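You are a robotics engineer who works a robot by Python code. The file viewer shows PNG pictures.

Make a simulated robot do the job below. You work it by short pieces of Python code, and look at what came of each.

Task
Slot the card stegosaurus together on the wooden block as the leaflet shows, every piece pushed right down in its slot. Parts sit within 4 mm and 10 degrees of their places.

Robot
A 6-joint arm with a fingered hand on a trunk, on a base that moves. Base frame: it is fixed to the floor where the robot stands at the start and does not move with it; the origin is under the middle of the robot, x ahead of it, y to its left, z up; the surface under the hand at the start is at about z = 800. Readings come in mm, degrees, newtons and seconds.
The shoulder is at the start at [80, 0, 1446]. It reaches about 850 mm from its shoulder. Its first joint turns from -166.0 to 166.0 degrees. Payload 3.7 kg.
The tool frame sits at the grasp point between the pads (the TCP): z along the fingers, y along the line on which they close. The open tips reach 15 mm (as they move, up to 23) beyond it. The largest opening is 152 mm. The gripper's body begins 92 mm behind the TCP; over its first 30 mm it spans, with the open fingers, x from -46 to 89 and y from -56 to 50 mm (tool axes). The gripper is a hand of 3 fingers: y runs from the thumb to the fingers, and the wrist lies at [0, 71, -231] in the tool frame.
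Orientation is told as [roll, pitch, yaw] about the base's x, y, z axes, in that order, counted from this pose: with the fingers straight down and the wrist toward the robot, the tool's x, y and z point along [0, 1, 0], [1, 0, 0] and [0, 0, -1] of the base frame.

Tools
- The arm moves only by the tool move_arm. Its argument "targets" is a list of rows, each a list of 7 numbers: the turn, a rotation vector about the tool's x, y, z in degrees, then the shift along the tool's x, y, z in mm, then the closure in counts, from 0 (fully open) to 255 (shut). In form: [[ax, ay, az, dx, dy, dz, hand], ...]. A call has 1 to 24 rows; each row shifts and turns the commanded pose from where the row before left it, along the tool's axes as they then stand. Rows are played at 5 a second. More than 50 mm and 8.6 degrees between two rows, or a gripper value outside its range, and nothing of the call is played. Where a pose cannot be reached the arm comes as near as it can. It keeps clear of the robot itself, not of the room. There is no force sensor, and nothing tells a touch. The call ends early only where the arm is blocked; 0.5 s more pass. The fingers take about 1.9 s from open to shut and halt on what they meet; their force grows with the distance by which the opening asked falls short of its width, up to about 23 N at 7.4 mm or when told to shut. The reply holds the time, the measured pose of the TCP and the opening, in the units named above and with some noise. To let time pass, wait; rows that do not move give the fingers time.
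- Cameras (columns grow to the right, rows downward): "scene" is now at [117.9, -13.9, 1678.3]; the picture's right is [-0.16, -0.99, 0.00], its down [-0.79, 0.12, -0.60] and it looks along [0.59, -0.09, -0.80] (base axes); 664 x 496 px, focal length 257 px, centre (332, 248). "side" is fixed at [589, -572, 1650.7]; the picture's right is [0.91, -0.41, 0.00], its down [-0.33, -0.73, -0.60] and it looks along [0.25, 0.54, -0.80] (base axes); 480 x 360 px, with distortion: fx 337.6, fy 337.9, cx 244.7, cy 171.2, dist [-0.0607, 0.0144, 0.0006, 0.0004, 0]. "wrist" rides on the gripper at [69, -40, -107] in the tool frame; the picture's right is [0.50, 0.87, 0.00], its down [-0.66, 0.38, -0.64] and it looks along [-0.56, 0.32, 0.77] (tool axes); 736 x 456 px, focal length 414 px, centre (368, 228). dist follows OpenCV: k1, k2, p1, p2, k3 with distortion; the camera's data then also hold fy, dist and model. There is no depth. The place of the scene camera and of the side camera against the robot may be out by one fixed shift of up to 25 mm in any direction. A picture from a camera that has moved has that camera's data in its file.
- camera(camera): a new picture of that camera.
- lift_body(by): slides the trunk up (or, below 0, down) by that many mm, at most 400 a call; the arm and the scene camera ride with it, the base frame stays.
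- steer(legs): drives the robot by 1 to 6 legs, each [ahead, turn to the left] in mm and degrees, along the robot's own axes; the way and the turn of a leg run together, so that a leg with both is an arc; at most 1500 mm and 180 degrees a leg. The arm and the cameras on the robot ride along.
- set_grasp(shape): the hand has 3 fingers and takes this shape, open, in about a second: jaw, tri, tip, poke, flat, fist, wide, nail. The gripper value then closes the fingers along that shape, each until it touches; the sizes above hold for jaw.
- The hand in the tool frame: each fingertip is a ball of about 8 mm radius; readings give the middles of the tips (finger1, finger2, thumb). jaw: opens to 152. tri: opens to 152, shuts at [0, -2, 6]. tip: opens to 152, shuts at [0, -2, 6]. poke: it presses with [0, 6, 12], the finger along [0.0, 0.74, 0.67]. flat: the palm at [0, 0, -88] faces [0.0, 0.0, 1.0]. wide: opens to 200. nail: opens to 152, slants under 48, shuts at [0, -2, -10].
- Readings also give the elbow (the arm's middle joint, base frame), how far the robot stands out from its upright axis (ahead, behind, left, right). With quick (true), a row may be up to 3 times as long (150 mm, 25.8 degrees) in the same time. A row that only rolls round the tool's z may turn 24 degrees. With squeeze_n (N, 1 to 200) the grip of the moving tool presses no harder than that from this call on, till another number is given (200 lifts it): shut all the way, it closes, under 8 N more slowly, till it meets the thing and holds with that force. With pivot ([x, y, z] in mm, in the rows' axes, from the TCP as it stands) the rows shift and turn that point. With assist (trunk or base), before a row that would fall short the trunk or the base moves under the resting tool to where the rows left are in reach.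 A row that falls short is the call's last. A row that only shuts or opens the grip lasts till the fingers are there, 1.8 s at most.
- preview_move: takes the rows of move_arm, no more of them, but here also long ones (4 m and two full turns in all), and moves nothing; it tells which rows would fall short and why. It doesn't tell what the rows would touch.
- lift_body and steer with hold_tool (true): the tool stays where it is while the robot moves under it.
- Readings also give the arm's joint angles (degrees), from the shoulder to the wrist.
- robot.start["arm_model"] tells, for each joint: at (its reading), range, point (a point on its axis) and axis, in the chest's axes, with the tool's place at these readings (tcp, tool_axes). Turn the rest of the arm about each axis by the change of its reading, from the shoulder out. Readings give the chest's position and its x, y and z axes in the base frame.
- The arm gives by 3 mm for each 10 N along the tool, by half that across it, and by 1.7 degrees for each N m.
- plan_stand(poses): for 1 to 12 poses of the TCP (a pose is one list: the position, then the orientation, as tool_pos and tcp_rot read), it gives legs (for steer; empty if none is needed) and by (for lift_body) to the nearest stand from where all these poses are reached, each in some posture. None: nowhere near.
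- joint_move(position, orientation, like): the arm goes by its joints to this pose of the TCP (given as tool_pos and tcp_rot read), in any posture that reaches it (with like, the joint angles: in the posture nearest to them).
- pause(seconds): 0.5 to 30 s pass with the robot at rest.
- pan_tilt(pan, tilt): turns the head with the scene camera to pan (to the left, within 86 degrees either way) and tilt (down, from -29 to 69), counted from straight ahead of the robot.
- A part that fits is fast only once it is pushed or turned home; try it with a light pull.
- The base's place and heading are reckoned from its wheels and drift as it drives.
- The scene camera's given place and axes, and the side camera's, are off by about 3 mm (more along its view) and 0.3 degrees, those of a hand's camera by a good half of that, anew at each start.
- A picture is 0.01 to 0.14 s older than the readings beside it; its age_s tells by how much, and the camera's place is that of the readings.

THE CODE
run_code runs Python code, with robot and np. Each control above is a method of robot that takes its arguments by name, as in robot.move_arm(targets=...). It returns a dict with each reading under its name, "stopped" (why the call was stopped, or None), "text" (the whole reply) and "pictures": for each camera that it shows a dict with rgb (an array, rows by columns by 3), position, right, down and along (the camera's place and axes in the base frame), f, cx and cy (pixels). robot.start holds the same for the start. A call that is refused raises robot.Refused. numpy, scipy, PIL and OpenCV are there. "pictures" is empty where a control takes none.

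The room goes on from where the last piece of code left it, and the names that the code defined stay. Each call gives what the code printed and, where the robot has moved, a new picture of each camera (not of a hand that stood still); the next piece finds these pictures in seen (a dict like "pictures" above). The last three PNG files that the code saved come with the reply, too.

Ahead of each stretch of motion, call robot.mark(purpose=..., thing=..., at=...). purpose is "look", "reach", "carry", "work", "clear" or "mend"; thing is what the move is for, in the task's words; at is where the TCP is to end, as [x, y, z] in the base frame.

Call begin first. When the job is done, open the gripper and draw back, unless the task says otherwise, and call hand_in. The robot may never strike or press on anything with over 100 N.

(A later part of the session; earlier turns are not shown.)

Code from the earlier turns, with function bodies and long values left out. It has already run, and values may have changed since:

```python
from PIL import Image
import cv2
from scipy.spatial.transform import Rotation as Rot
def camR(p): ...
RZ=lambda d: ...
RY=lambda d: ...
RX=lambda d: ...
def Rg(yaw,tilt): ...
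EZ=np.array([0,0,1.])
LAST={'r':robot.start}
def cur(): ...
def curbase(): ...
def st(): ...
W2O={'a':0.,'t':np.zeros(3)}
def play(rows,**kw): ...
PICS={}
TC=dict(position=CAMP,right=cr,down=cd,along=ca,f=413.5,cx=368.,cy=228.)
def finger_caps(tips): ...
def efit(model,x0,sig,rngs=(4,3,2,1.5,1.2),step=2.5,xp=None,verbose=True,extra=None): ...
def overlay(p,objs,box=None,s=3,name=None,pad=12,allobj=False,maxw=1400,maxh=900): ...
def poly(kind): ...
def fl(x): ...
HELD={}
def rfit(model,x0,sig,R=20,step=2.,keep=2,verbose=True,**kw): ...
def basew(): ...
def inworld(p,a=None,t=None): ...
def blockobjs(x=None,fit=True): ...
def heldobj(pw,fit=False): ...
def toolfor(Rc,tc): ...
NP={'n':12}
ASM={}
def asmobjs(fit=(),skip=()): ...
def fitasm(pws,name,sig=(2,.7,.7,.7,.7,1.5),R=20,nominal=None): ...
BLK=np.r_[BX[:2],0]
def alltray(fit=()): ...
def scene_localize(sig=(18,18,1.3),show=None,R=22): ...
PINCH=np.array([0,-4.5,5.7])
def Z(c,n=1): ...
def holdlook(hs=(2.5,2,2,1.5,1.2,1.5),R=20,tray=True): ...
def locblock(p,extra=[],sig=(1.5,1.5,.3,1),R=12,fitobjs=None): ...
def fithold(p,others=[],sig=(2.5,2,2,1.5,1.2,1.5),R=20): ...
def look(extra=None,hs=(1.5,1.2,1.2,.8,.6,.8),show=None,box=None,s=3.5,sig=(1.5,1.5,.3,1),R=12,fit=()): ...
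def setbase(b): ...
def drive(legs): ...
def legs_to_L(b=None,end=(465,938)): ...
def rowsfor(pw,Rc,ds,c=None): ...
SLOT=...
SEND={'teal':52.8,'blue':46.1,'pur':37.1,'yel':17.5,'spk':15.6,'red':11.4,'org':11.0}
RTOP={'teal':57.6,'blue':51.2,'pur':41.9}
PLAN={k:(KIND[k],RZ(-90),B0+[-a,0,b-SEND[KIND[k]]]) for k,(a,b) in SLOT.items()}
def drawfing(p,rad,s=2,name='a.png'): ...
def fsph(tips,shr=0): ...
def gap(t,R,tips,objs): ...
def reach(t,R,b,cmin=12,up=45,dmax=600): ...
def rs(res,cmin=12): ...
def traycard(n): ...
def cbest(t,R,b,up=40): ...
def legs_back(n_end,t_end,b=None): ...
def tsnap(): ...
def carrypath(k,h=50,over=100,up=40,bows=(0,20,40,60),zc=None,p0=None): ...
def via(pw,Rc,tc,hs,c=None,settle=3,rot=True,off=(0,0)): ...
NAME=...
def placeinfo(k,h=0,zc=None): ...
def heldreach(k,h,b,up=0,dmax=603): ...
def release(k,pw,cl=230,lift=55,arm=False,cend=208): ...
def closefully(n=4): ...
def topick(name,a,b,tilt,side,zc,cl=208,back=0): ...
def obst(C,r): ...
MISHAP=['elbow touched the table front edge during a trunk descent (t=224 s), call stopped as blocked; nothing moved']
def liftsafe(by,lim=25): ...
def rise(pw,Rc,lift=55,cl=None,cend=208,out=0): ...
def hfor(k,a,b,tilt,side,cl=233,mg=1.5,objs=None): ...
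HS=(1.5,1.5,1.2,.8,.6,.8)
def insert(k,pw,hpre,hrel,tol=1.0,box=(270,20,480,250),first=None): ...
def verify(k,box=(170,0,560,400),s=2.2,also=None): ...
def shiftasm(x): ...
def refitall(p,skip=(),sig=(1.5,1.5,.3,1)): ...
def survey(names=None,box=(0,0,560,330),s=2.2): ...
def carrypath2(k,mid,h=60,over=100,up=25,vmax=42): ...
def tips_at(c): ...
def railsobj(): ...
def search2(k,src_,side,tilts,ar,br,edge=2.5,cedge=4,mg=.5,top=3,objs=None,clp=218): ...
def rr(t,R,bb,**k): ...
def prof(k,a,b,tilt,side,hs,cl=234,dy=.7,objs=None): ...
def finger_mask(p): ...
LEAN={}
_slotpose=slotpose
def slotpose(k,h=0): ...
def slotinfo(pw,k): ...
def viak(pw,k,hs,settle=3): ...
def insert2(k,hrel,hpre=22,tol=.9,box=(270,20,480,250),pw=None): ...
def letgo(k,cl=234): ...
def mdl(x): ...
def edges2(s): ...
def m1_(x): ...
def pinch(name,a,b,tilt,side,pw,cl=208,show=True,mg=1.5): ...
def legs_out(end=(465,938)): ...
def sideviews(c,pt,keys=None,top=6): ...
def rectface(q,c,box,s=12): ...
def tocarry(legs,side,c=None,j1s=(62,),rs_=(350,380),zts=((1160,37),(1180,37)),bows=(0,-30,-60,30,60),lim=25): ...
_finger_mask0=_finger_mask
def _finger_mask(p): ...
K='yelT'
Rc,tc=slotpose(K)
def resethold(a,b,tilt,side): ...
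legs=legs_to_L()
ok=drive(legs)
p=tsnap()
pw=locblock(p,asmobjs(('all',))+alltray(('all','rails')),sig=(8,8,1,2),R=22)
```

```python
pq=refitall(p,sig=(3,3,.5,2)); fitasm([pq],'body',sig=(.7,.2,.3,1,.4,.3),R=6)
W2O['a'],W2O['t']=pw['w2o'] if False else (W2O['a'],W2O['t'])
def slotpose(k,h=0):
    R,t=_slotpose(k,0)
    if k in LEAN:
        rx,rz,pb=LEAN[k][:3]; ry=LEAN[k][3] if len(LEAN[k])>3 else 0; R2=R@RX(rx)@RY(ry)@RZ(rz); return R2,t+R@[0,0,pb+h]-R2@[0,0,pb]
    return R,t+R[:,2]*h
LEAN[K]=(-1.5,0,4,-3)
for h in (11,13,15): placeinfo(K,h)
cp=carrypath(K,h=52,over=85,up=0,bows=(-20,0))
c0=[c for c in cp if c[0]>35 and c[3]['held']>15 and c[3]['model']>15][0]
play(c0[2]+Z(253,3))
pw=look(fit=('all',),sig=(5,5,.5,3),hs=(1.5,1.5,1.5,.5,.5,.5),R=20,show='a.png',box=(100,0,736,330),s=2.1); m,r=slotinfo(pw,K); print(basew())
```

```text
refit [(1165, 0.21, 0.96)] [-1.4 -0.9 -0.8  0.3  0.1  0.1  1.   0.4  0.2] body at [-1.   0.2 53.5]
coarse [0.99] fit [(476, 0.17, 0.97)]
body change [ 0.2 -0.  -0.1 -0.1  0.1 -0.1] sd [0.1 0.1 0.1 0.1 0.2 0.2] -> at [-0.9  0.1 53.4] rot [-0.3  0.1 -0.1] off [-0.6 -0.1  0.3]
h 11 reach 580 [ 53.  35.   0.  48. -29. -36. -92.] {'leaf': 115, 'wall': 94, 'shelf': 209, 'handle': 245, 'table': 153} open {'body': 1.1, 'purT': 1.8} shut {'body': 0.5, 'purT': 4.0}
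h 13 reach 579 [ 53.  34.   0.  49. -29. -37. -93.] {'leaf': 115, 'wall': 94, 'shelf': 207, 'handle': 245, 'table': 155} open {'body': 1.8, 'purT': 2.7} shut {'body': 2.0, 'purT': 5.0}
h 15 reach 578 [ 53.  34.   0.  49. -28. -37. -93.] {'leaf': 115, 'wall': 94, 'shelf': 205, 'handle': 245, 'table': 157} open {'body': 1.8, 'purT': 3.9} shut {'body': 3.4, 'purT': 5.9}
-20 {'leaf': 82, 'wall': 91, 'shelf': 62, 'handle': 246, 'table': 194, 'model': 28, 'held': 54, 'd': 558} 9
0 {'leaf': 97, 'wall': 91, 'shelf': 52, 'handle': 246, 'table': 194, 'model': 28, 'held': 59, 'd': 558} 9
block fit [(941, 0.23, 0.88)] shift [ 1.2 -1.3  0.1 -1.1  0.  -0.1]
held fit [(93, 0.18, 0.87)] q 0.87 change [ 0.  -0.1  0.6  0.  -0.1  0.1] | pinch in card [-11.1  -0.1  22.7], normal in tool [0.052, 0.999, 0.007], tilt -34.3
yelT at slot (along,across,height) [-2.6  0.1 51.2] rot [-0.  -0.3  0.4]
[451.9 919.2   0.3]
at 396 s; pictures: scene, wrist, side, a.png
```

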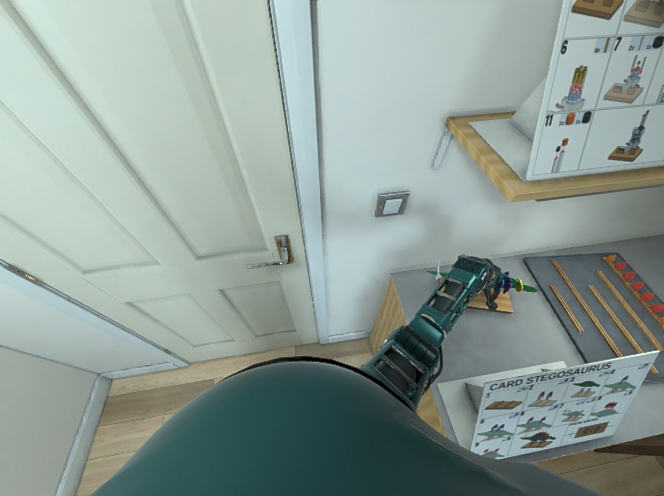

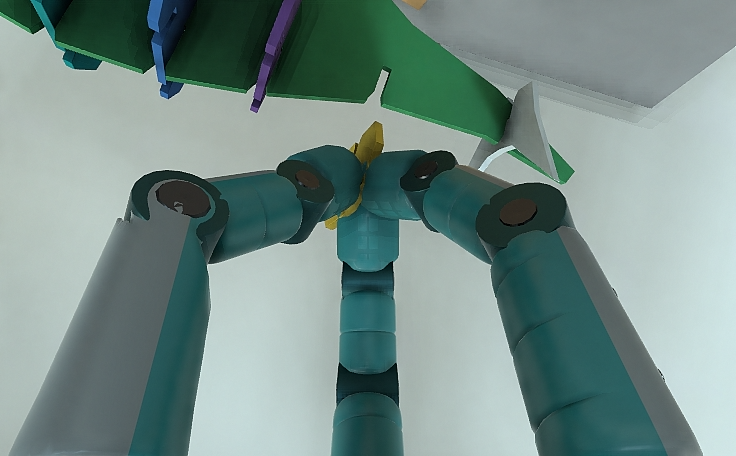

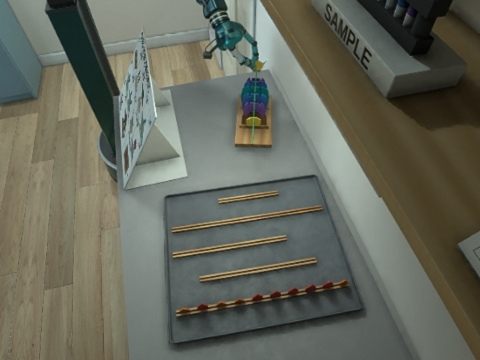

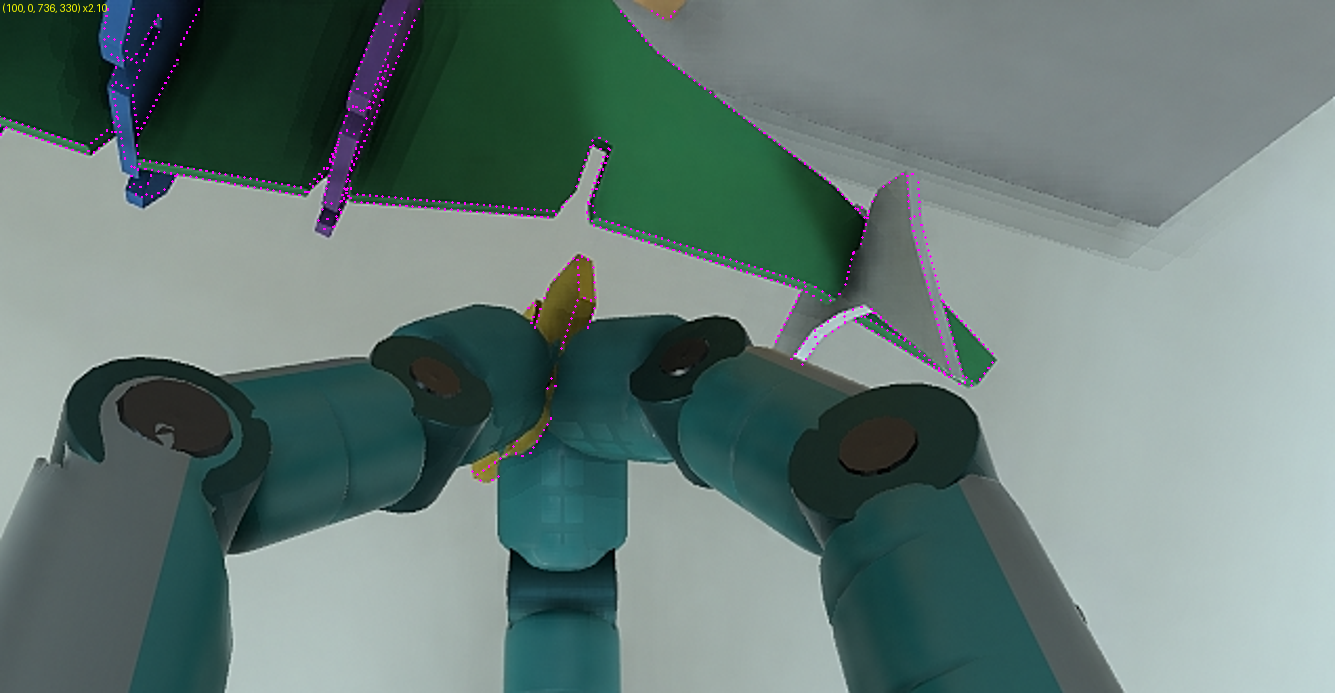

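```python
for k_ in ('purT','blueT','spk'): fitasm([pw],k_,sig=(1,1,2,.4,.5,.4),R=6)
HS2=(1,1,1,.35,.35,.35)
viak(pw,K,[49,43,37])
pw=look(fit=('all',),hs=HS2,sig=(1.5,1.5,.4,1)); m,r=slotinfo(pw,K); Rc,tc=_slotpose(K)
assert np.abs(m[:2]).max()<2
play(rowsfor(pw,Rc,[(-m[0]*.9,-m[1]*.9,-1)]+[(0,0,-(m[2]-1-22)/4)]*4)+Z(253,3))
pw=look(fit=('all',),hs=HS2,sig=(1.5,1.5,.4,1),show='a.png',box=(280,40,470,290),s=3.6); m,r=slotinfo(pw,K)
```

```text
coarse [0.89] fit [(168, 0.16, 0.94)]
purT change [ 0.2 -0.6 -0.   0.3  0.2  1.1] sd [0.1 0.2 0.1 0.4 0.1 0.2] -> at [59.1 -0.2 67.6] rot [ 0.2 -0.   0.1] off [-0.3 -0.4  1.2]
coarse [0.75] fit [(145, 0.16, 0.94)]
blueT change [-0.  -0.7  0.1  0.4 -0.   1.4] sd [0.3 0.1 0.1 0.4 0.3 0.2] -> at [28.9 -0.5 68.9] rot [ 0.1  0.  -1.1] off [-0.7 -0.7  0.7]
coarse [0.9] fit [(191, 0.18, 0.93)]
spk change [ 0.3 -0.6  0.5  0.2 -0.1  0.1] sd [0.2 0.1 0.1 0.3 0.2 0.2] -> at [158.8   0.1  70.6] rot [ 0.7 -0.9  1.5] off [-0.5 -0.1  1.1]
block fit [(998, 0.24, 0.91)] shift [ 0.9 -0.9  0.2  0.8 -0.  -0. ]
held fit [(95, 0.15, 0.89)] q 0.89 change [ 0.2  0.1 -0.1 -0.  -0.   0. ] | pinch in card [-11.   -0.1  22.7], normal in tool [0.05, 0.999, 0.005], tilt -34.4
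yelT at slot (along,across,height) [-1.   0.3 37.3] rot [ 0.   0.4 -0.3]
block fit [(949, 0.25, 0.92)] shift [-0.3  2.5 -0.1 -0.9 -0.  -0. ]
held fit [(88, 0.21, 0.89)] q 0.89 change [-0.1  0.2  0.1 -0.  -0.   0. ] | pinch in card [-11.   -0.1  22.7], normal in tool [0.052, 0.999, 0.005], tilt -34.7
yelT at slot (along,across,height) [ 0.2 -0.1 21.7] rot [-0.1  0.7 -0.1]
at 399 s; pictures: scene, wrist, side, a.png
```

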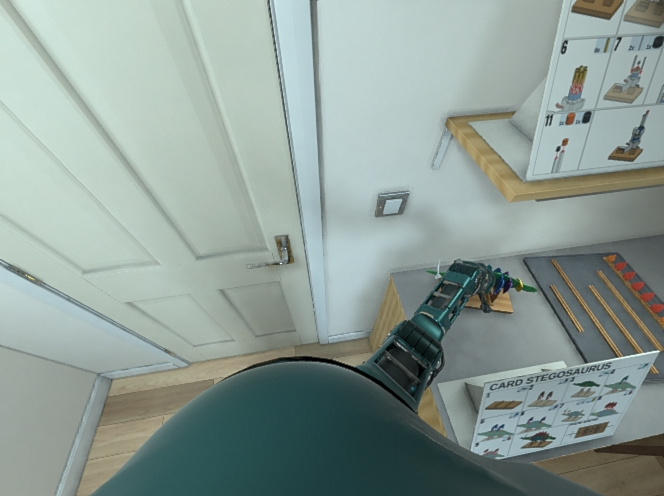

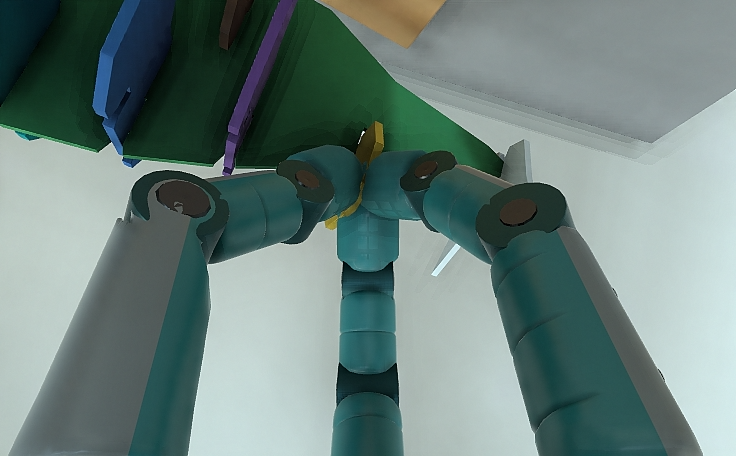

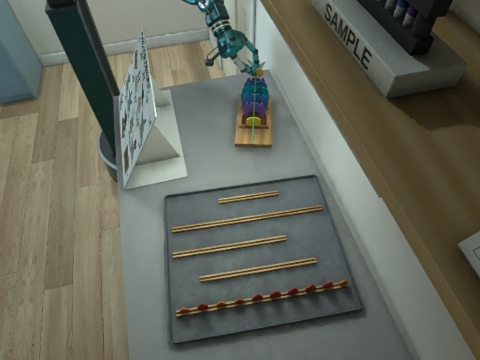

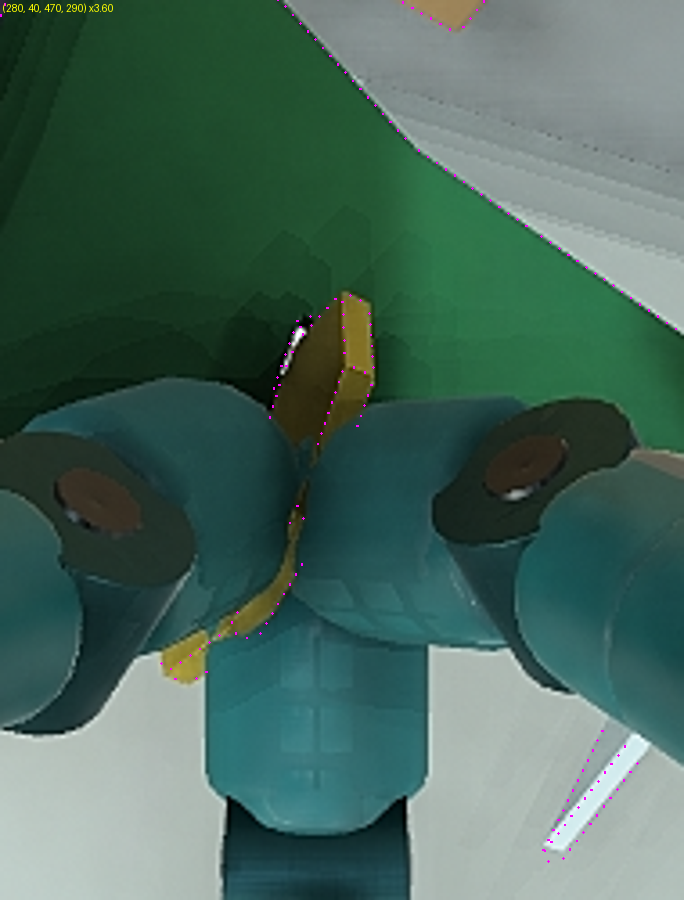

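```python
h0=m[2]
play(rowsfor(pw,Rc,[(0,-m[1]*.7,-2.5),(0,0,-3),(0,0,-(m[2]-12.8-5.5))])+Z(253,3))
pw=look(fit=('all',),hs=HS2,sig=(1.5,1.5,.4,1),show='a.png',box=(280,40,470,290),s=3.6); m,r=slotinfo(pw,K)
print({a:v for a,v in gap(*pw['tool'],tips_at(234),asmobjs()).items() if v<10})
if m[2]<h0-7.5 and np.abs(m[:2]).max()<1:
    letgo(K,cl=234); pw=verify(K,box=(250,40,500,290),s=3.4)
```

```text
block fit [(429, 0.42, 0.47)] shift [ 2.5 -1.6 -0.2  0.3  0.6  0.1]
held fit [(84, 0.2, 0.88)] q 0.88 change [ 0.3 -0.6  0.6 -0.1  0.   0.4] | pinch in card [-11.   -0.1  22.3], normal in tool [0.058, 0.998, -0.006], tilt -34.1
yelT at slot (along,across,height) [-0.3 -1.1 18.3] rot [0.7 0.  0.7]
{'body': 2.1, 'purT': 4.7}
at 400 s; pictures: scene, wrist, side, a.png
```

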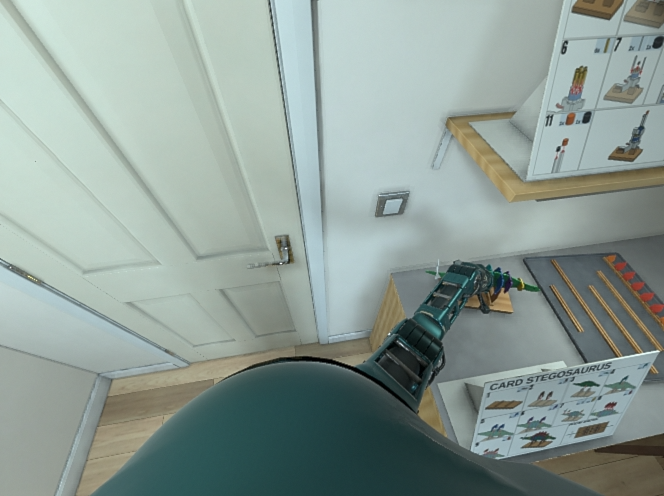

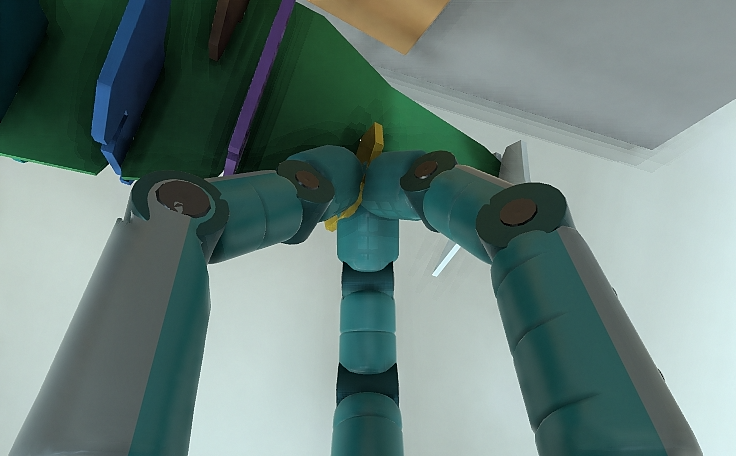

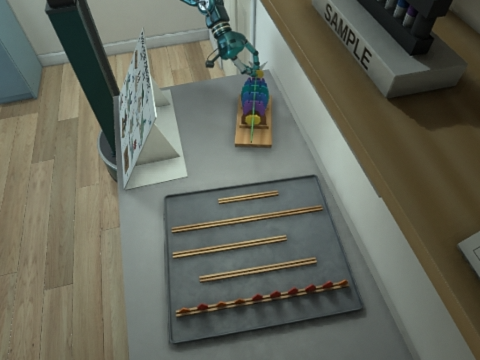

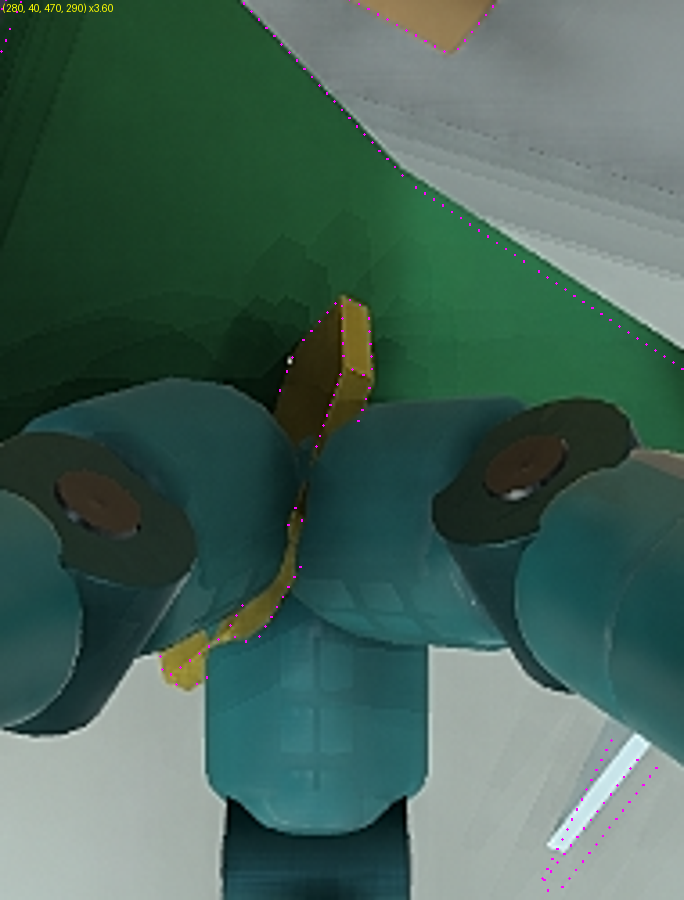

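```python
p=LAST['wrist']; pprev=PICS['w%d'%(NP['n']-1)]['pw']
W2O['a'],W2O['t']=PICS['w%d'%(NP['n']-1)]['w2o']; W2O['t']=W2O['t'].copy()
q=inworld(p,W2O['a'],W2O['t']); print('tool moved',q['tool'][0]-pprev['tool'][0])
A0=dict(ASM); pvb=np.array([44.7,0,69.5])
def tipasm(x):
    M=Rot.from_rotvec(np.radians(x[:3])).as_matrix(); return {k:((kind,R,t) if kind=='leg' else (kind,M@R,pvb+M@(t-pvb)+x[3:6])) for k,(kind,R,t) in A0.items()}
def mdl(x):
    ASM.update(tipasm(x)); qq=dict(q); qq['position']=q['position']+x[6:9]; qq['tool']=(q['tool'][0]+x[6:9],q['tool'][1]); o=blockobjs()+asmobjs([k for k in ASM if k[:3]!='leg'])+[heldobj(qq)]; ASM.update(A0); return [(qq,o)]
x,sd=rfit(mdl,np.array([0,3,0,0,0,0,0,0,0.]),[2,3,2,2,1,1,1,1,1],R=25,step=2.5); print(x,sd)
qq,o=mdl(x)[0]; overlay(qq,o,box=(0,0,736,330),s=1.9,name='a.png')
ASM.update(tipasm(x)); m,r=slotinfo(qq,K); print({a:v for a,v in gap(*qq['tool'],LAST['r']['fingertips'],asmobjs()).items() if v<10}); ASM.update(A0)
ps=robot.camera(camera='side')['pictures']['side']; Image.fromarray(ps['rgb']).crop((215,30,295,160)).resize((560,910),Image.BICUBIC).save('b.png'); st()
```

```text
tool moved [ 1.5 -2.1 -4.4]
coarse [0.78, 0.68] fit [(756, 0.24, 0.91)]
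[ 0.9  2.8 -1.1 -0.3  0.1 -0.2 -0.7  2.2 -1.5] [0.1 0.  0.  0.2 0.5 0.4 0.5 0.1 0.4]
yelT at slot (along,across,height) [-0.2 -0.3 19.1] rot [ 3.1 -1.2  1.4]
{'body': 4.4, 'purT': 4.8}
{'t': 400.4, 'tool_pos': [951.3, 336.0, 937.6], 'tcp_rot': [-37.3, -0.6, 60.5], 'width': 7.8, 'fingertips': [[3.9, 2.5, 3.7], [-6.4, 3.7, 4.1], [-0.1, -11.1, 3.5]], 'joint angles': [52.4, 35.4, 0.0, 47.7, -29.6, -37.2, -91.2], 'robot x, y, heading': [550.8, 896.8, -8.8], 'chest position': [552.5, 898.3, 1445.3]}
at 400 s; pictures: a.png, b.png
```

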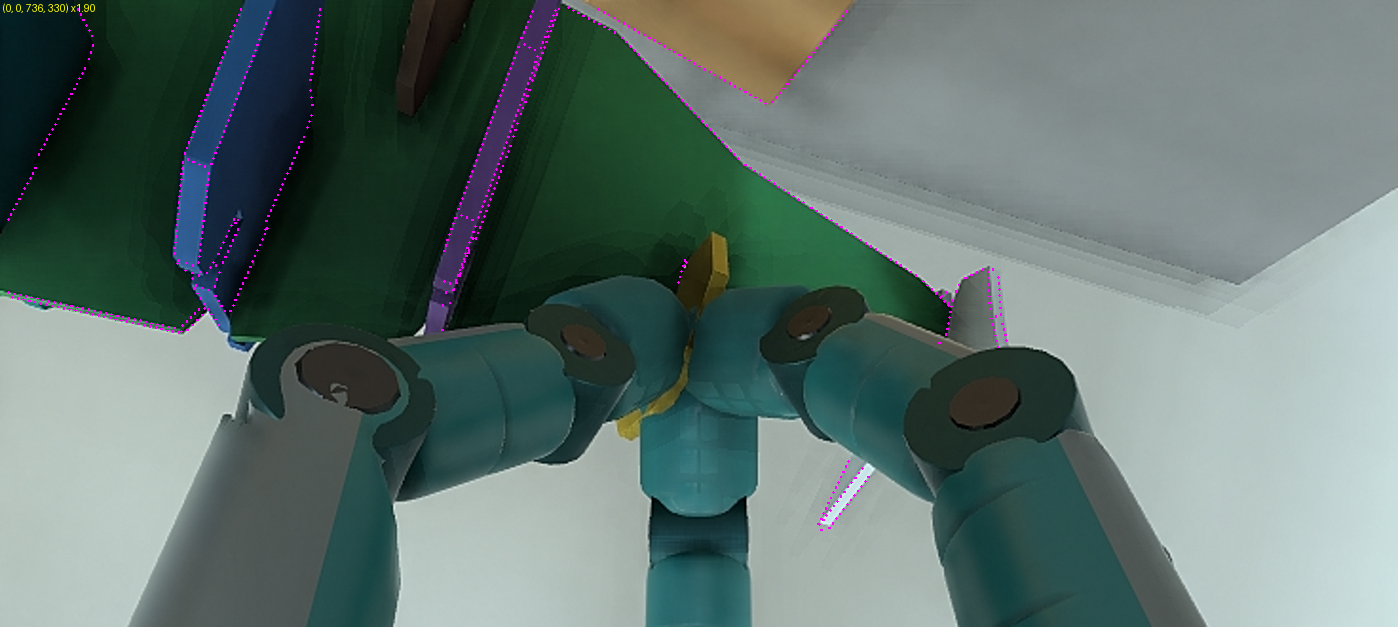

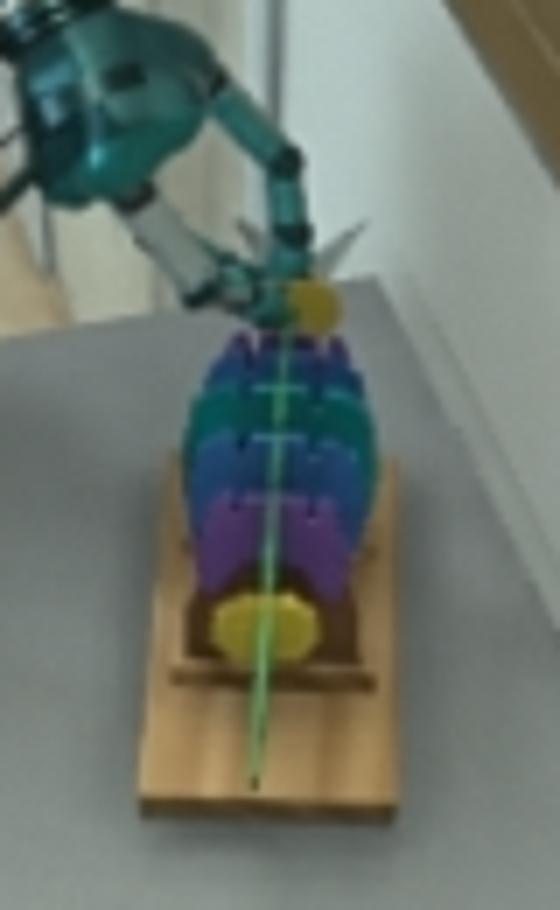

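```python
import inspect
np.set_printoptions(precision=2,suppress=True,linewidth=160)
for k,v in PLAN.items(): print(k,v[0],Rot.from_matrix(v[1]).as_euler('xyz',degrees=True),v[2])
print(SLOT); print(SEND); print(RTOP); print(NAME); print(LEAN)
for k,v in ASM.items(): print('ASM',k,v[0],Rot.from_matrix(v[1]).as_euler('xyz',degrees=True),v[2])
print(HELD); print(W2O); print(HS,HS2); print(MISHAP)
print(LAST['r']['text'])
print(poly(PLAN['yelT'][0]))
print(poly('body') if True else '')
```

```text
spk spk [  0.   0. -90.] [159.3   0.2  69.5]
yelT yel [  0.   0. -90.] [99.5  0.2 72.6]
purT pur [  0.   0. -90.] [59.4  0.2 66.4]
blueT blue [  0.   0. -90.] [29.6  0.2 68.2]
teal teal [  0.   0. -90.] [-0.3  0.2 65.6]
blueH blue [  0.   0. -90.] [-29.85   0.2   68.  ]
purH pur [  0.   0. -90.] [-59.65   0.2   66.8 ]
yelH yel [  0.   0. -90.] [-103.55    0.2    67.1 ]
purTF org [0. 0. 0.] [59.4 16.2 97.3]
purTW org [0. 0. 0.] [ 59.4 -15.8  97.3]
blueTF red [0. 0. 0.] [ 29.6  16.2 108. ]
blueTW red [0. 0. 0.] [ 29.6 -15.8 108. ]
tealF red [0. 0. 0.] [ -0.3  16.2 111.8]
tealW red [0. 0. 0.] [ -0.3 -15.8 111.8]
blueHF red [0. 0. 0.] [-29.85  16.2  107.8 ]
blueHW red [0. 0. 0.] [-29.85 -15.8  107.8 ]
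purHF org [0. 0. 0.] [-59.65  16.2   97.7 ]
purHW org [0. 0. 0.] [-59.65 -15.8   97.7 ]
{'spk': (-159.6, 29.6), 'yelT': (-99.8, 36.8), 'purT': (-59.7, 50.2), 'blueT': (-29.9, 61.0), 'teal': (0, 65.1), 'blueH': (29.55, 60.8), 'purH': (59.35, 50.6), 'yelH': (103.25, 29.7)}
{'teal': 52.8, 'blue': 46.1, 'pur': 37.1, 'yel': 17.5, 'spk': 13.9, 'red': 11.4, 'org': 11.0}
{'teal': 57.6, 'blue': 51.2, 'pur': 41.9}
{'teal': 'teal rib', 'blue': 'blue rib', 'pur': 'purple rib', 'yel': 'yellow piece', 'spk': 'white tail spikes', 'red': 'red plate', 'org': 'orange plate'}
{'yelH': (3, 2, 4), 'yelT': (-1.5, 0, 4, -3)}
ASM legT leg [  0.1    0.12 -90.04] [44.72  0.07  1.01]
ASM legH leg [  0.21  -0.03 -90.15] [-45.01   0.19   0.86]
ASM body body [ -0.26   0.13 179.85] [-0.85  0.12 53.41]
ASM teal teal [  0.29   0.4  -91.9 ] [-0.73 -0.1  65.02]
ASM blueT blue [  0.06   0.02 -91.05] [28.86 -0.48 68.9 ]
ASM blueH blue [  0.3    0.71 -92.19] [-30.25  -0.08  68.04]
ASM purH pur [  0.07   0.63 -91.32] [-60.3   -0.13  66.47]
ASM purT pur [  0.23  -0.01 -89.9 ] [59.08 -0.2  67.6 ]
ASM yelH yel [  0.33   0.22 -87.08] [-104.12    0.08   66.86]
ASM spk spk [  0.66  -0.86 -88.51] [158.81   0.14  70.58]
{'kind': 'yel', 'R': array([[-0.83,  0.06, -0.56],
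       [ 0.05,  1.  ,  0.03],
       [ 0.56, -0.01, -0.83]]), 't': array([ 3.46, -4.47, 30.32])}
{'a': np.float64(0.21196140595334462), 't': array([-39.68,  60.33,   0.48])}
(1.5, 1.5, 1.2, 0.8, 0.6, 0.8) (1, 1, 1, 0.35, 0.35, 0.35)
['elbow touched the table front edge during a trunk descent (t=224 s), call stopped as blocked; nothing moved']
t: 400.4
tool_pos: [951.3, 336.0, 937.6]
tcp_rot: [-37.3, -0.6, 60.5]
width: 7.8
shape: tip
fingertips: [[3.9, 2.5, 3.7], [-6.4, 3.7, 4.1], [-0.1, -11.1, 3.5]]
joint angles: [52.4, 35.4, 0.0, 47.7, -29.6, -37.2, -91.2]
elbow: [738.7, 689.2, 1189.5]
joints allow a turn about the tool's z of: [50.0, -30.0]
trunk travel left (down, up): [-806.0, 34.0]
robot x, y, heading: [550.8, 896.8, -8.8]
stands out: [507.0, 268.0, 304.0, 546.0]
chest position: [552.5, 898.3, 1445.3]
chest axes: [[0.9884, -0.1516, 0.0004], [0.1516, 0.9884, -0.0006], [-0.0003, 0.0006, 1.0]]
head pan, tilt: [-8.9, 53.2]
[[  1.84  17.51]
 [  1.84   3.35]
 [  3.37   0.  ]
 [ 15.04   0.  ]
 [ 22.87  11.21]
 [ 20.96  25.19]
 [ 10.14  33.24]
 [-10.14  33.24]
 [-20.96  25.19]
 [-22.87  11.21]
 [-15.04   0.  ]
 [ -3.37   0.  ]
 [ -1.84   3.35]
 [ -1.84  17.51]]
[[-195.51   44.74]
 [-162.95   43.34]
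 [-161.42   40.07]
 [-161.42   30.1 ]
 [-157.75   30.1 ]
 [-157.75   40.07]
 [-156.22   42.92]
 [-149.7    42.8 ]
 [-103.17   52.23]
 [-101.64   49.38]
 [-101.64   36.8 ]
 [ -97.97   36.8 ]
 [ -97.97   49.38]
 [ -96.44   54.54]
 [ -63.07   69.41]
 [ -61.54   66.56]
 [ -61.54   50.15]
 [ -57.87   50.15]
 [ -57.87   66.56]
 [ -56.34   72.03]
 [ -33.26   79.78]
 [ -31.74   76.93]
 [ -31.74   60.98]
 [ -28.06   60.98]
 [ -28.06   76.93]
 [ -26.53   81.36]
 [  -3.37   84.47]
 [  -1.84   81.54]
 [  -1.84   65.07]
 [   1.84   65.07]
 [   1.84   81.54]
 [   3.37   84.39]
 [  26.19   81.36]
 [  27.72   76.97]
 [  27.72   60.79]
 [  31.39   60.79]
 [  31.39   76.97]
 [  32.92   79.81]
 [  55.99   72.18]
 [  57.52   66.5 ]
 [  57.52   50.59]
 [  61.19   50.59]
 [  61.19   66.5 ]
 [  62.72   69.34]
 [  99.87   48.95]
 [ 101.4    42.52]
 [ 101.4    31.3 ]
 [ 105.07   31.3 ]
 [ 105.07   42.52]
 [ 106.6    45.37]
 [ 130.8    35.8 ]
 [ 155.79   31.09]
 [ 174.37   14.01]
 [ 171.92    2.39]
 [ 159.38    0.47]
 [ 148.11    0.28]
 [ 123.73    7.86]
 [  98.61   11.86]
 [  85.47    4.9 ]
 [  69.48    0.  ]
 [  47.91    0.  ]
 [  46.38    3.35]
 [  46.38   16.39]
 [  42.7    16.39]
 [  42.7     3.35]
 [  41.17    0.  ]
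 [ -40.78    0.  ]
 [ -42.3     3.35]
 [ -42.3    16.07]
 [ -45.98   16.07]
 [ -45.98    3.35]
 [ -47.51    0.  ]
 [ -72.73    0.  ]
 [-103.37   13.13]
 [-119.52   15.31]
 [-149.49   19.1 ]
 [-199.36   36.55]]
at 400 s; pictures: none, as the robot has not moved
```

```python
from PIL import Image
import cv2
pw=LAST['pw']
p=tsnap()
Image.fromarray(cv2.resize(p['rgb'],None,fx=1.8,fy=1.8,interpolation=cv2.INTER_CUBIC)).save('a.png')
s=robot.camera(camera='side')['pictures']['side']
print(s['position'], BLK, W2O)
Image.fromarray(cv2.resize(s['rgb'],None,fx=2.5,fy=2.5,interpolation=cv2.INTER_CUBIC)).save('b.png')
sc=robot.camera(camera='scene')['pictures']['scene']
Image.fromarray(cv2.resize(sc['rgb'],None,fx=2,fy=2,interpolation=cv2.INTER_CUBIC)).save('c.png')
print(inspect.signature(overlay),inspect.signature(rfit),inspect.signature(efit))
```

```text
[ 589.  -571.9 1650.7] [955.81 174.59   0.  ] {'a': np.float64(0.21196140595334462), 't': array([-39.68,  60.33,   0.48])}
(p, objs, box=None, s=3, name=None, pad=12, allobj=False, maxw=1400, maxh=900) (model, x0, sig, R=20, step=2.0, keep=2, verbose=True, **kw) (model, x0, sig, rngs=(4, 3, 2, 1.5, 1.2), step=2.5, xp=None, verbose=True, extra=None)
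at 400 s; pictures: a.png, b.png, c.png
```

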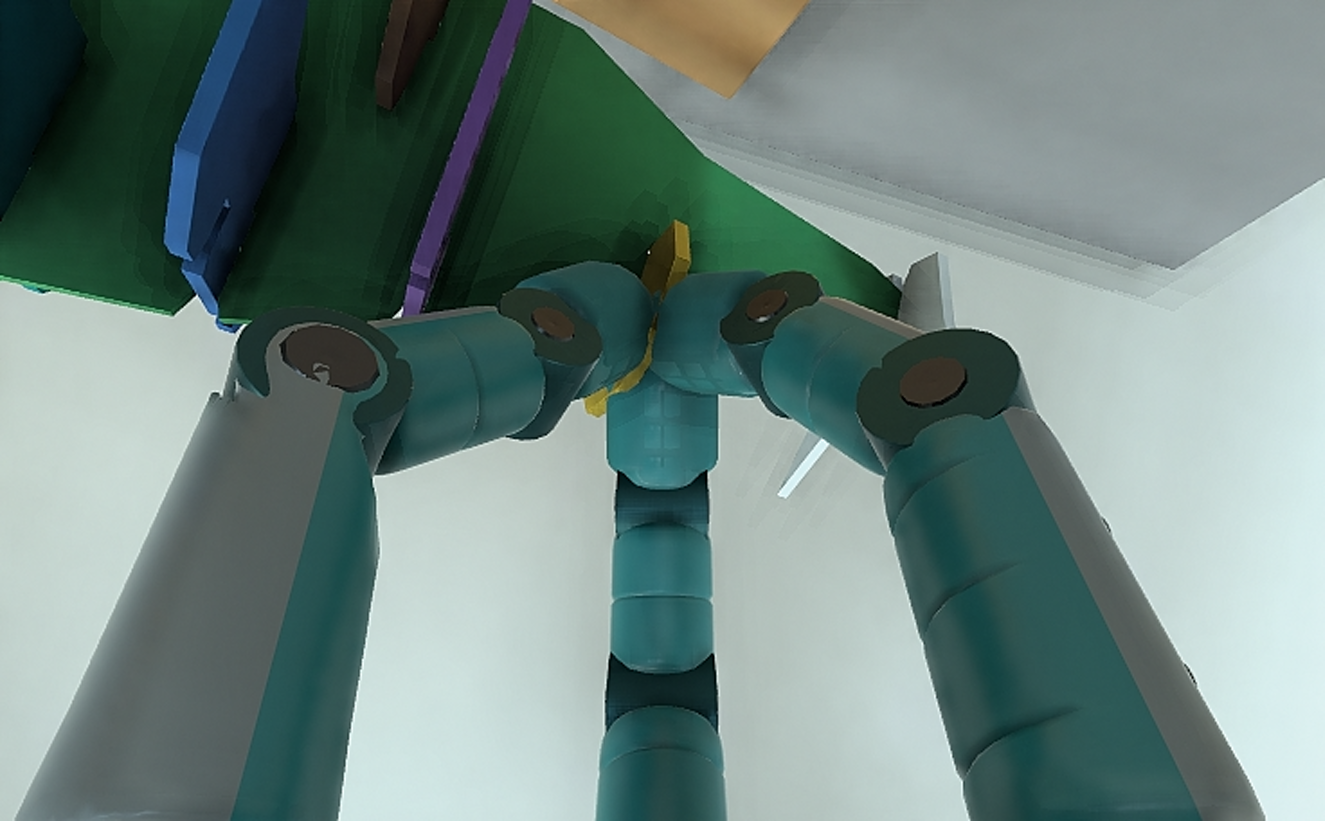

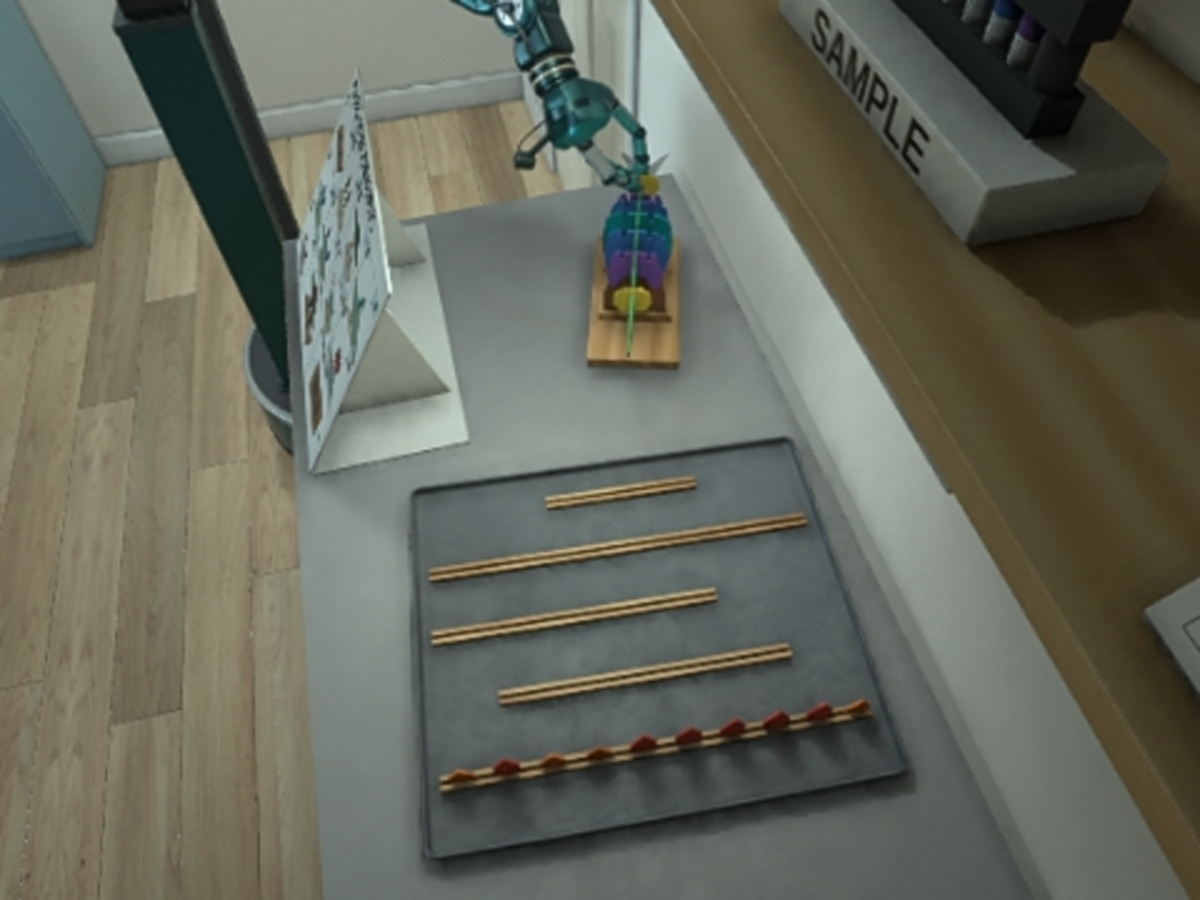

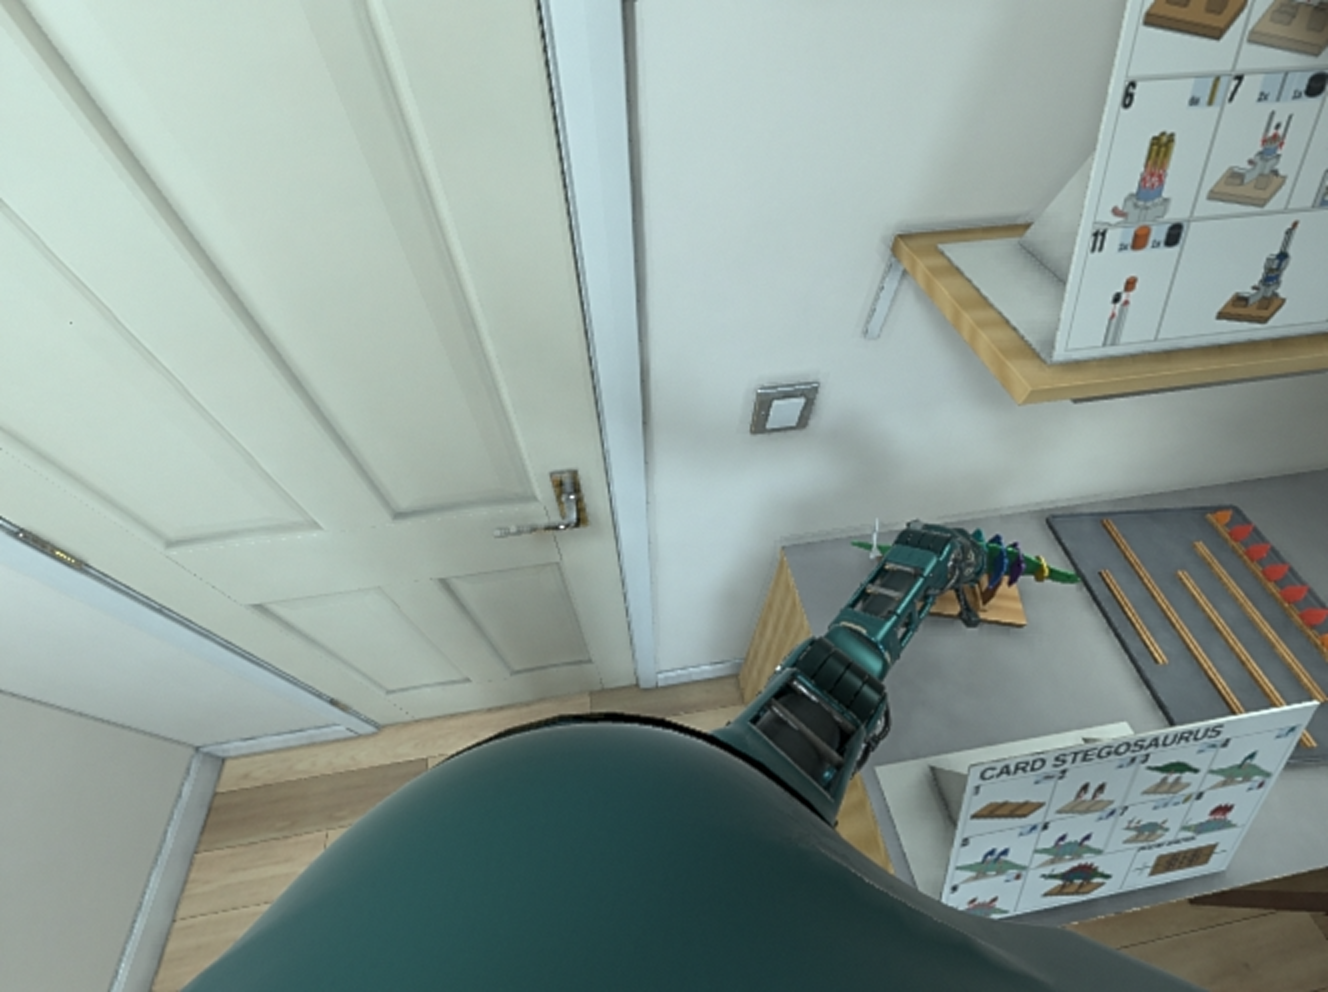

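```python
K='yelT'
MISHAP.append('tail yellow jammed ~19 mm high at t=400 s and tipped the body ~3 deg on its legs')
def avgside(n=12):
    ims=[robot.camera(camera='side')['pictures']['side'] for i in range(n)]
    s=dict(ims[0]); s['rgb']=np.mean([i['rgb'].astype(float) for i in ims],0); return s
SIDE={}
SIDE['jam']=avgside()
pw=LAST['pw']; Rc,tc=_slotpose(K)
robot.mark(purpose='mend',thing='yellow piece',at=fl(cur()[0]+EZ*8))
play(rowsfor(pw,Rc,[(0,0,2.5),(0,0,3),(0,0,2.5)],c=253)+Z(253,3))
print(LAST['r']['tool_pos'],LAST['r']['fingertips'])
p=tsnap(); pw=refitall(p); fithold(pw,blockobjs(fit=False)+asmobjs(),sig=HS,R=12); LAST['pw']=pw
slotinfo(pw,K)
overlay(pw,blockobjs()+asmobjs(('all',))+[heldobj(pw,True)],box=(0,0,560,300),s=2.4,name='a.png')
SIDE['up']=avgside()
def crop(s,box=(225,50,290,150),k=9): 
    im=np.clip(s['rgb'][box[1]:box[3],box[0]:box[2]]*1.5,0,255).astype(np.uint8); return cv2.resize(im,None,fx=k,fy=k,interpolation=cv2.INTER_CUBIC)
Image.fromarray(np.hstack([crop(SIDE['jam']),crop(SIDE['up'])])).save('b.png')
```

```text
[950.9, 334.4, 942.2] [[3.9, 2.5, 3.7], [-6.4, 3.7, 4.1], [-0.1, -11.1, 3.5]]
refit [(945, 0.23, 0.92)] [-0.79 -1.55 -0.39  0.2  -0.1  -0.03  0.05 -0.12  0.35] body at [-0.8   0.09 53.41]
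held fit [(88, 0.18, 0.91)] q 0.91 change [-0.28  0.98 -0.49 -0.3  -0.15 -0.1 ] | pinch in card [-10.65   0.07  22.43], normal in tool [0.053, 0.999, 0.003], tilt -35.0
yelT at slot (along,across,height) [ 0.49 -0.14 21.35] rot [0.02 0.6  0.4 ]
at 402 s; pictures: scene, wrist, side, a.png, b.png
```

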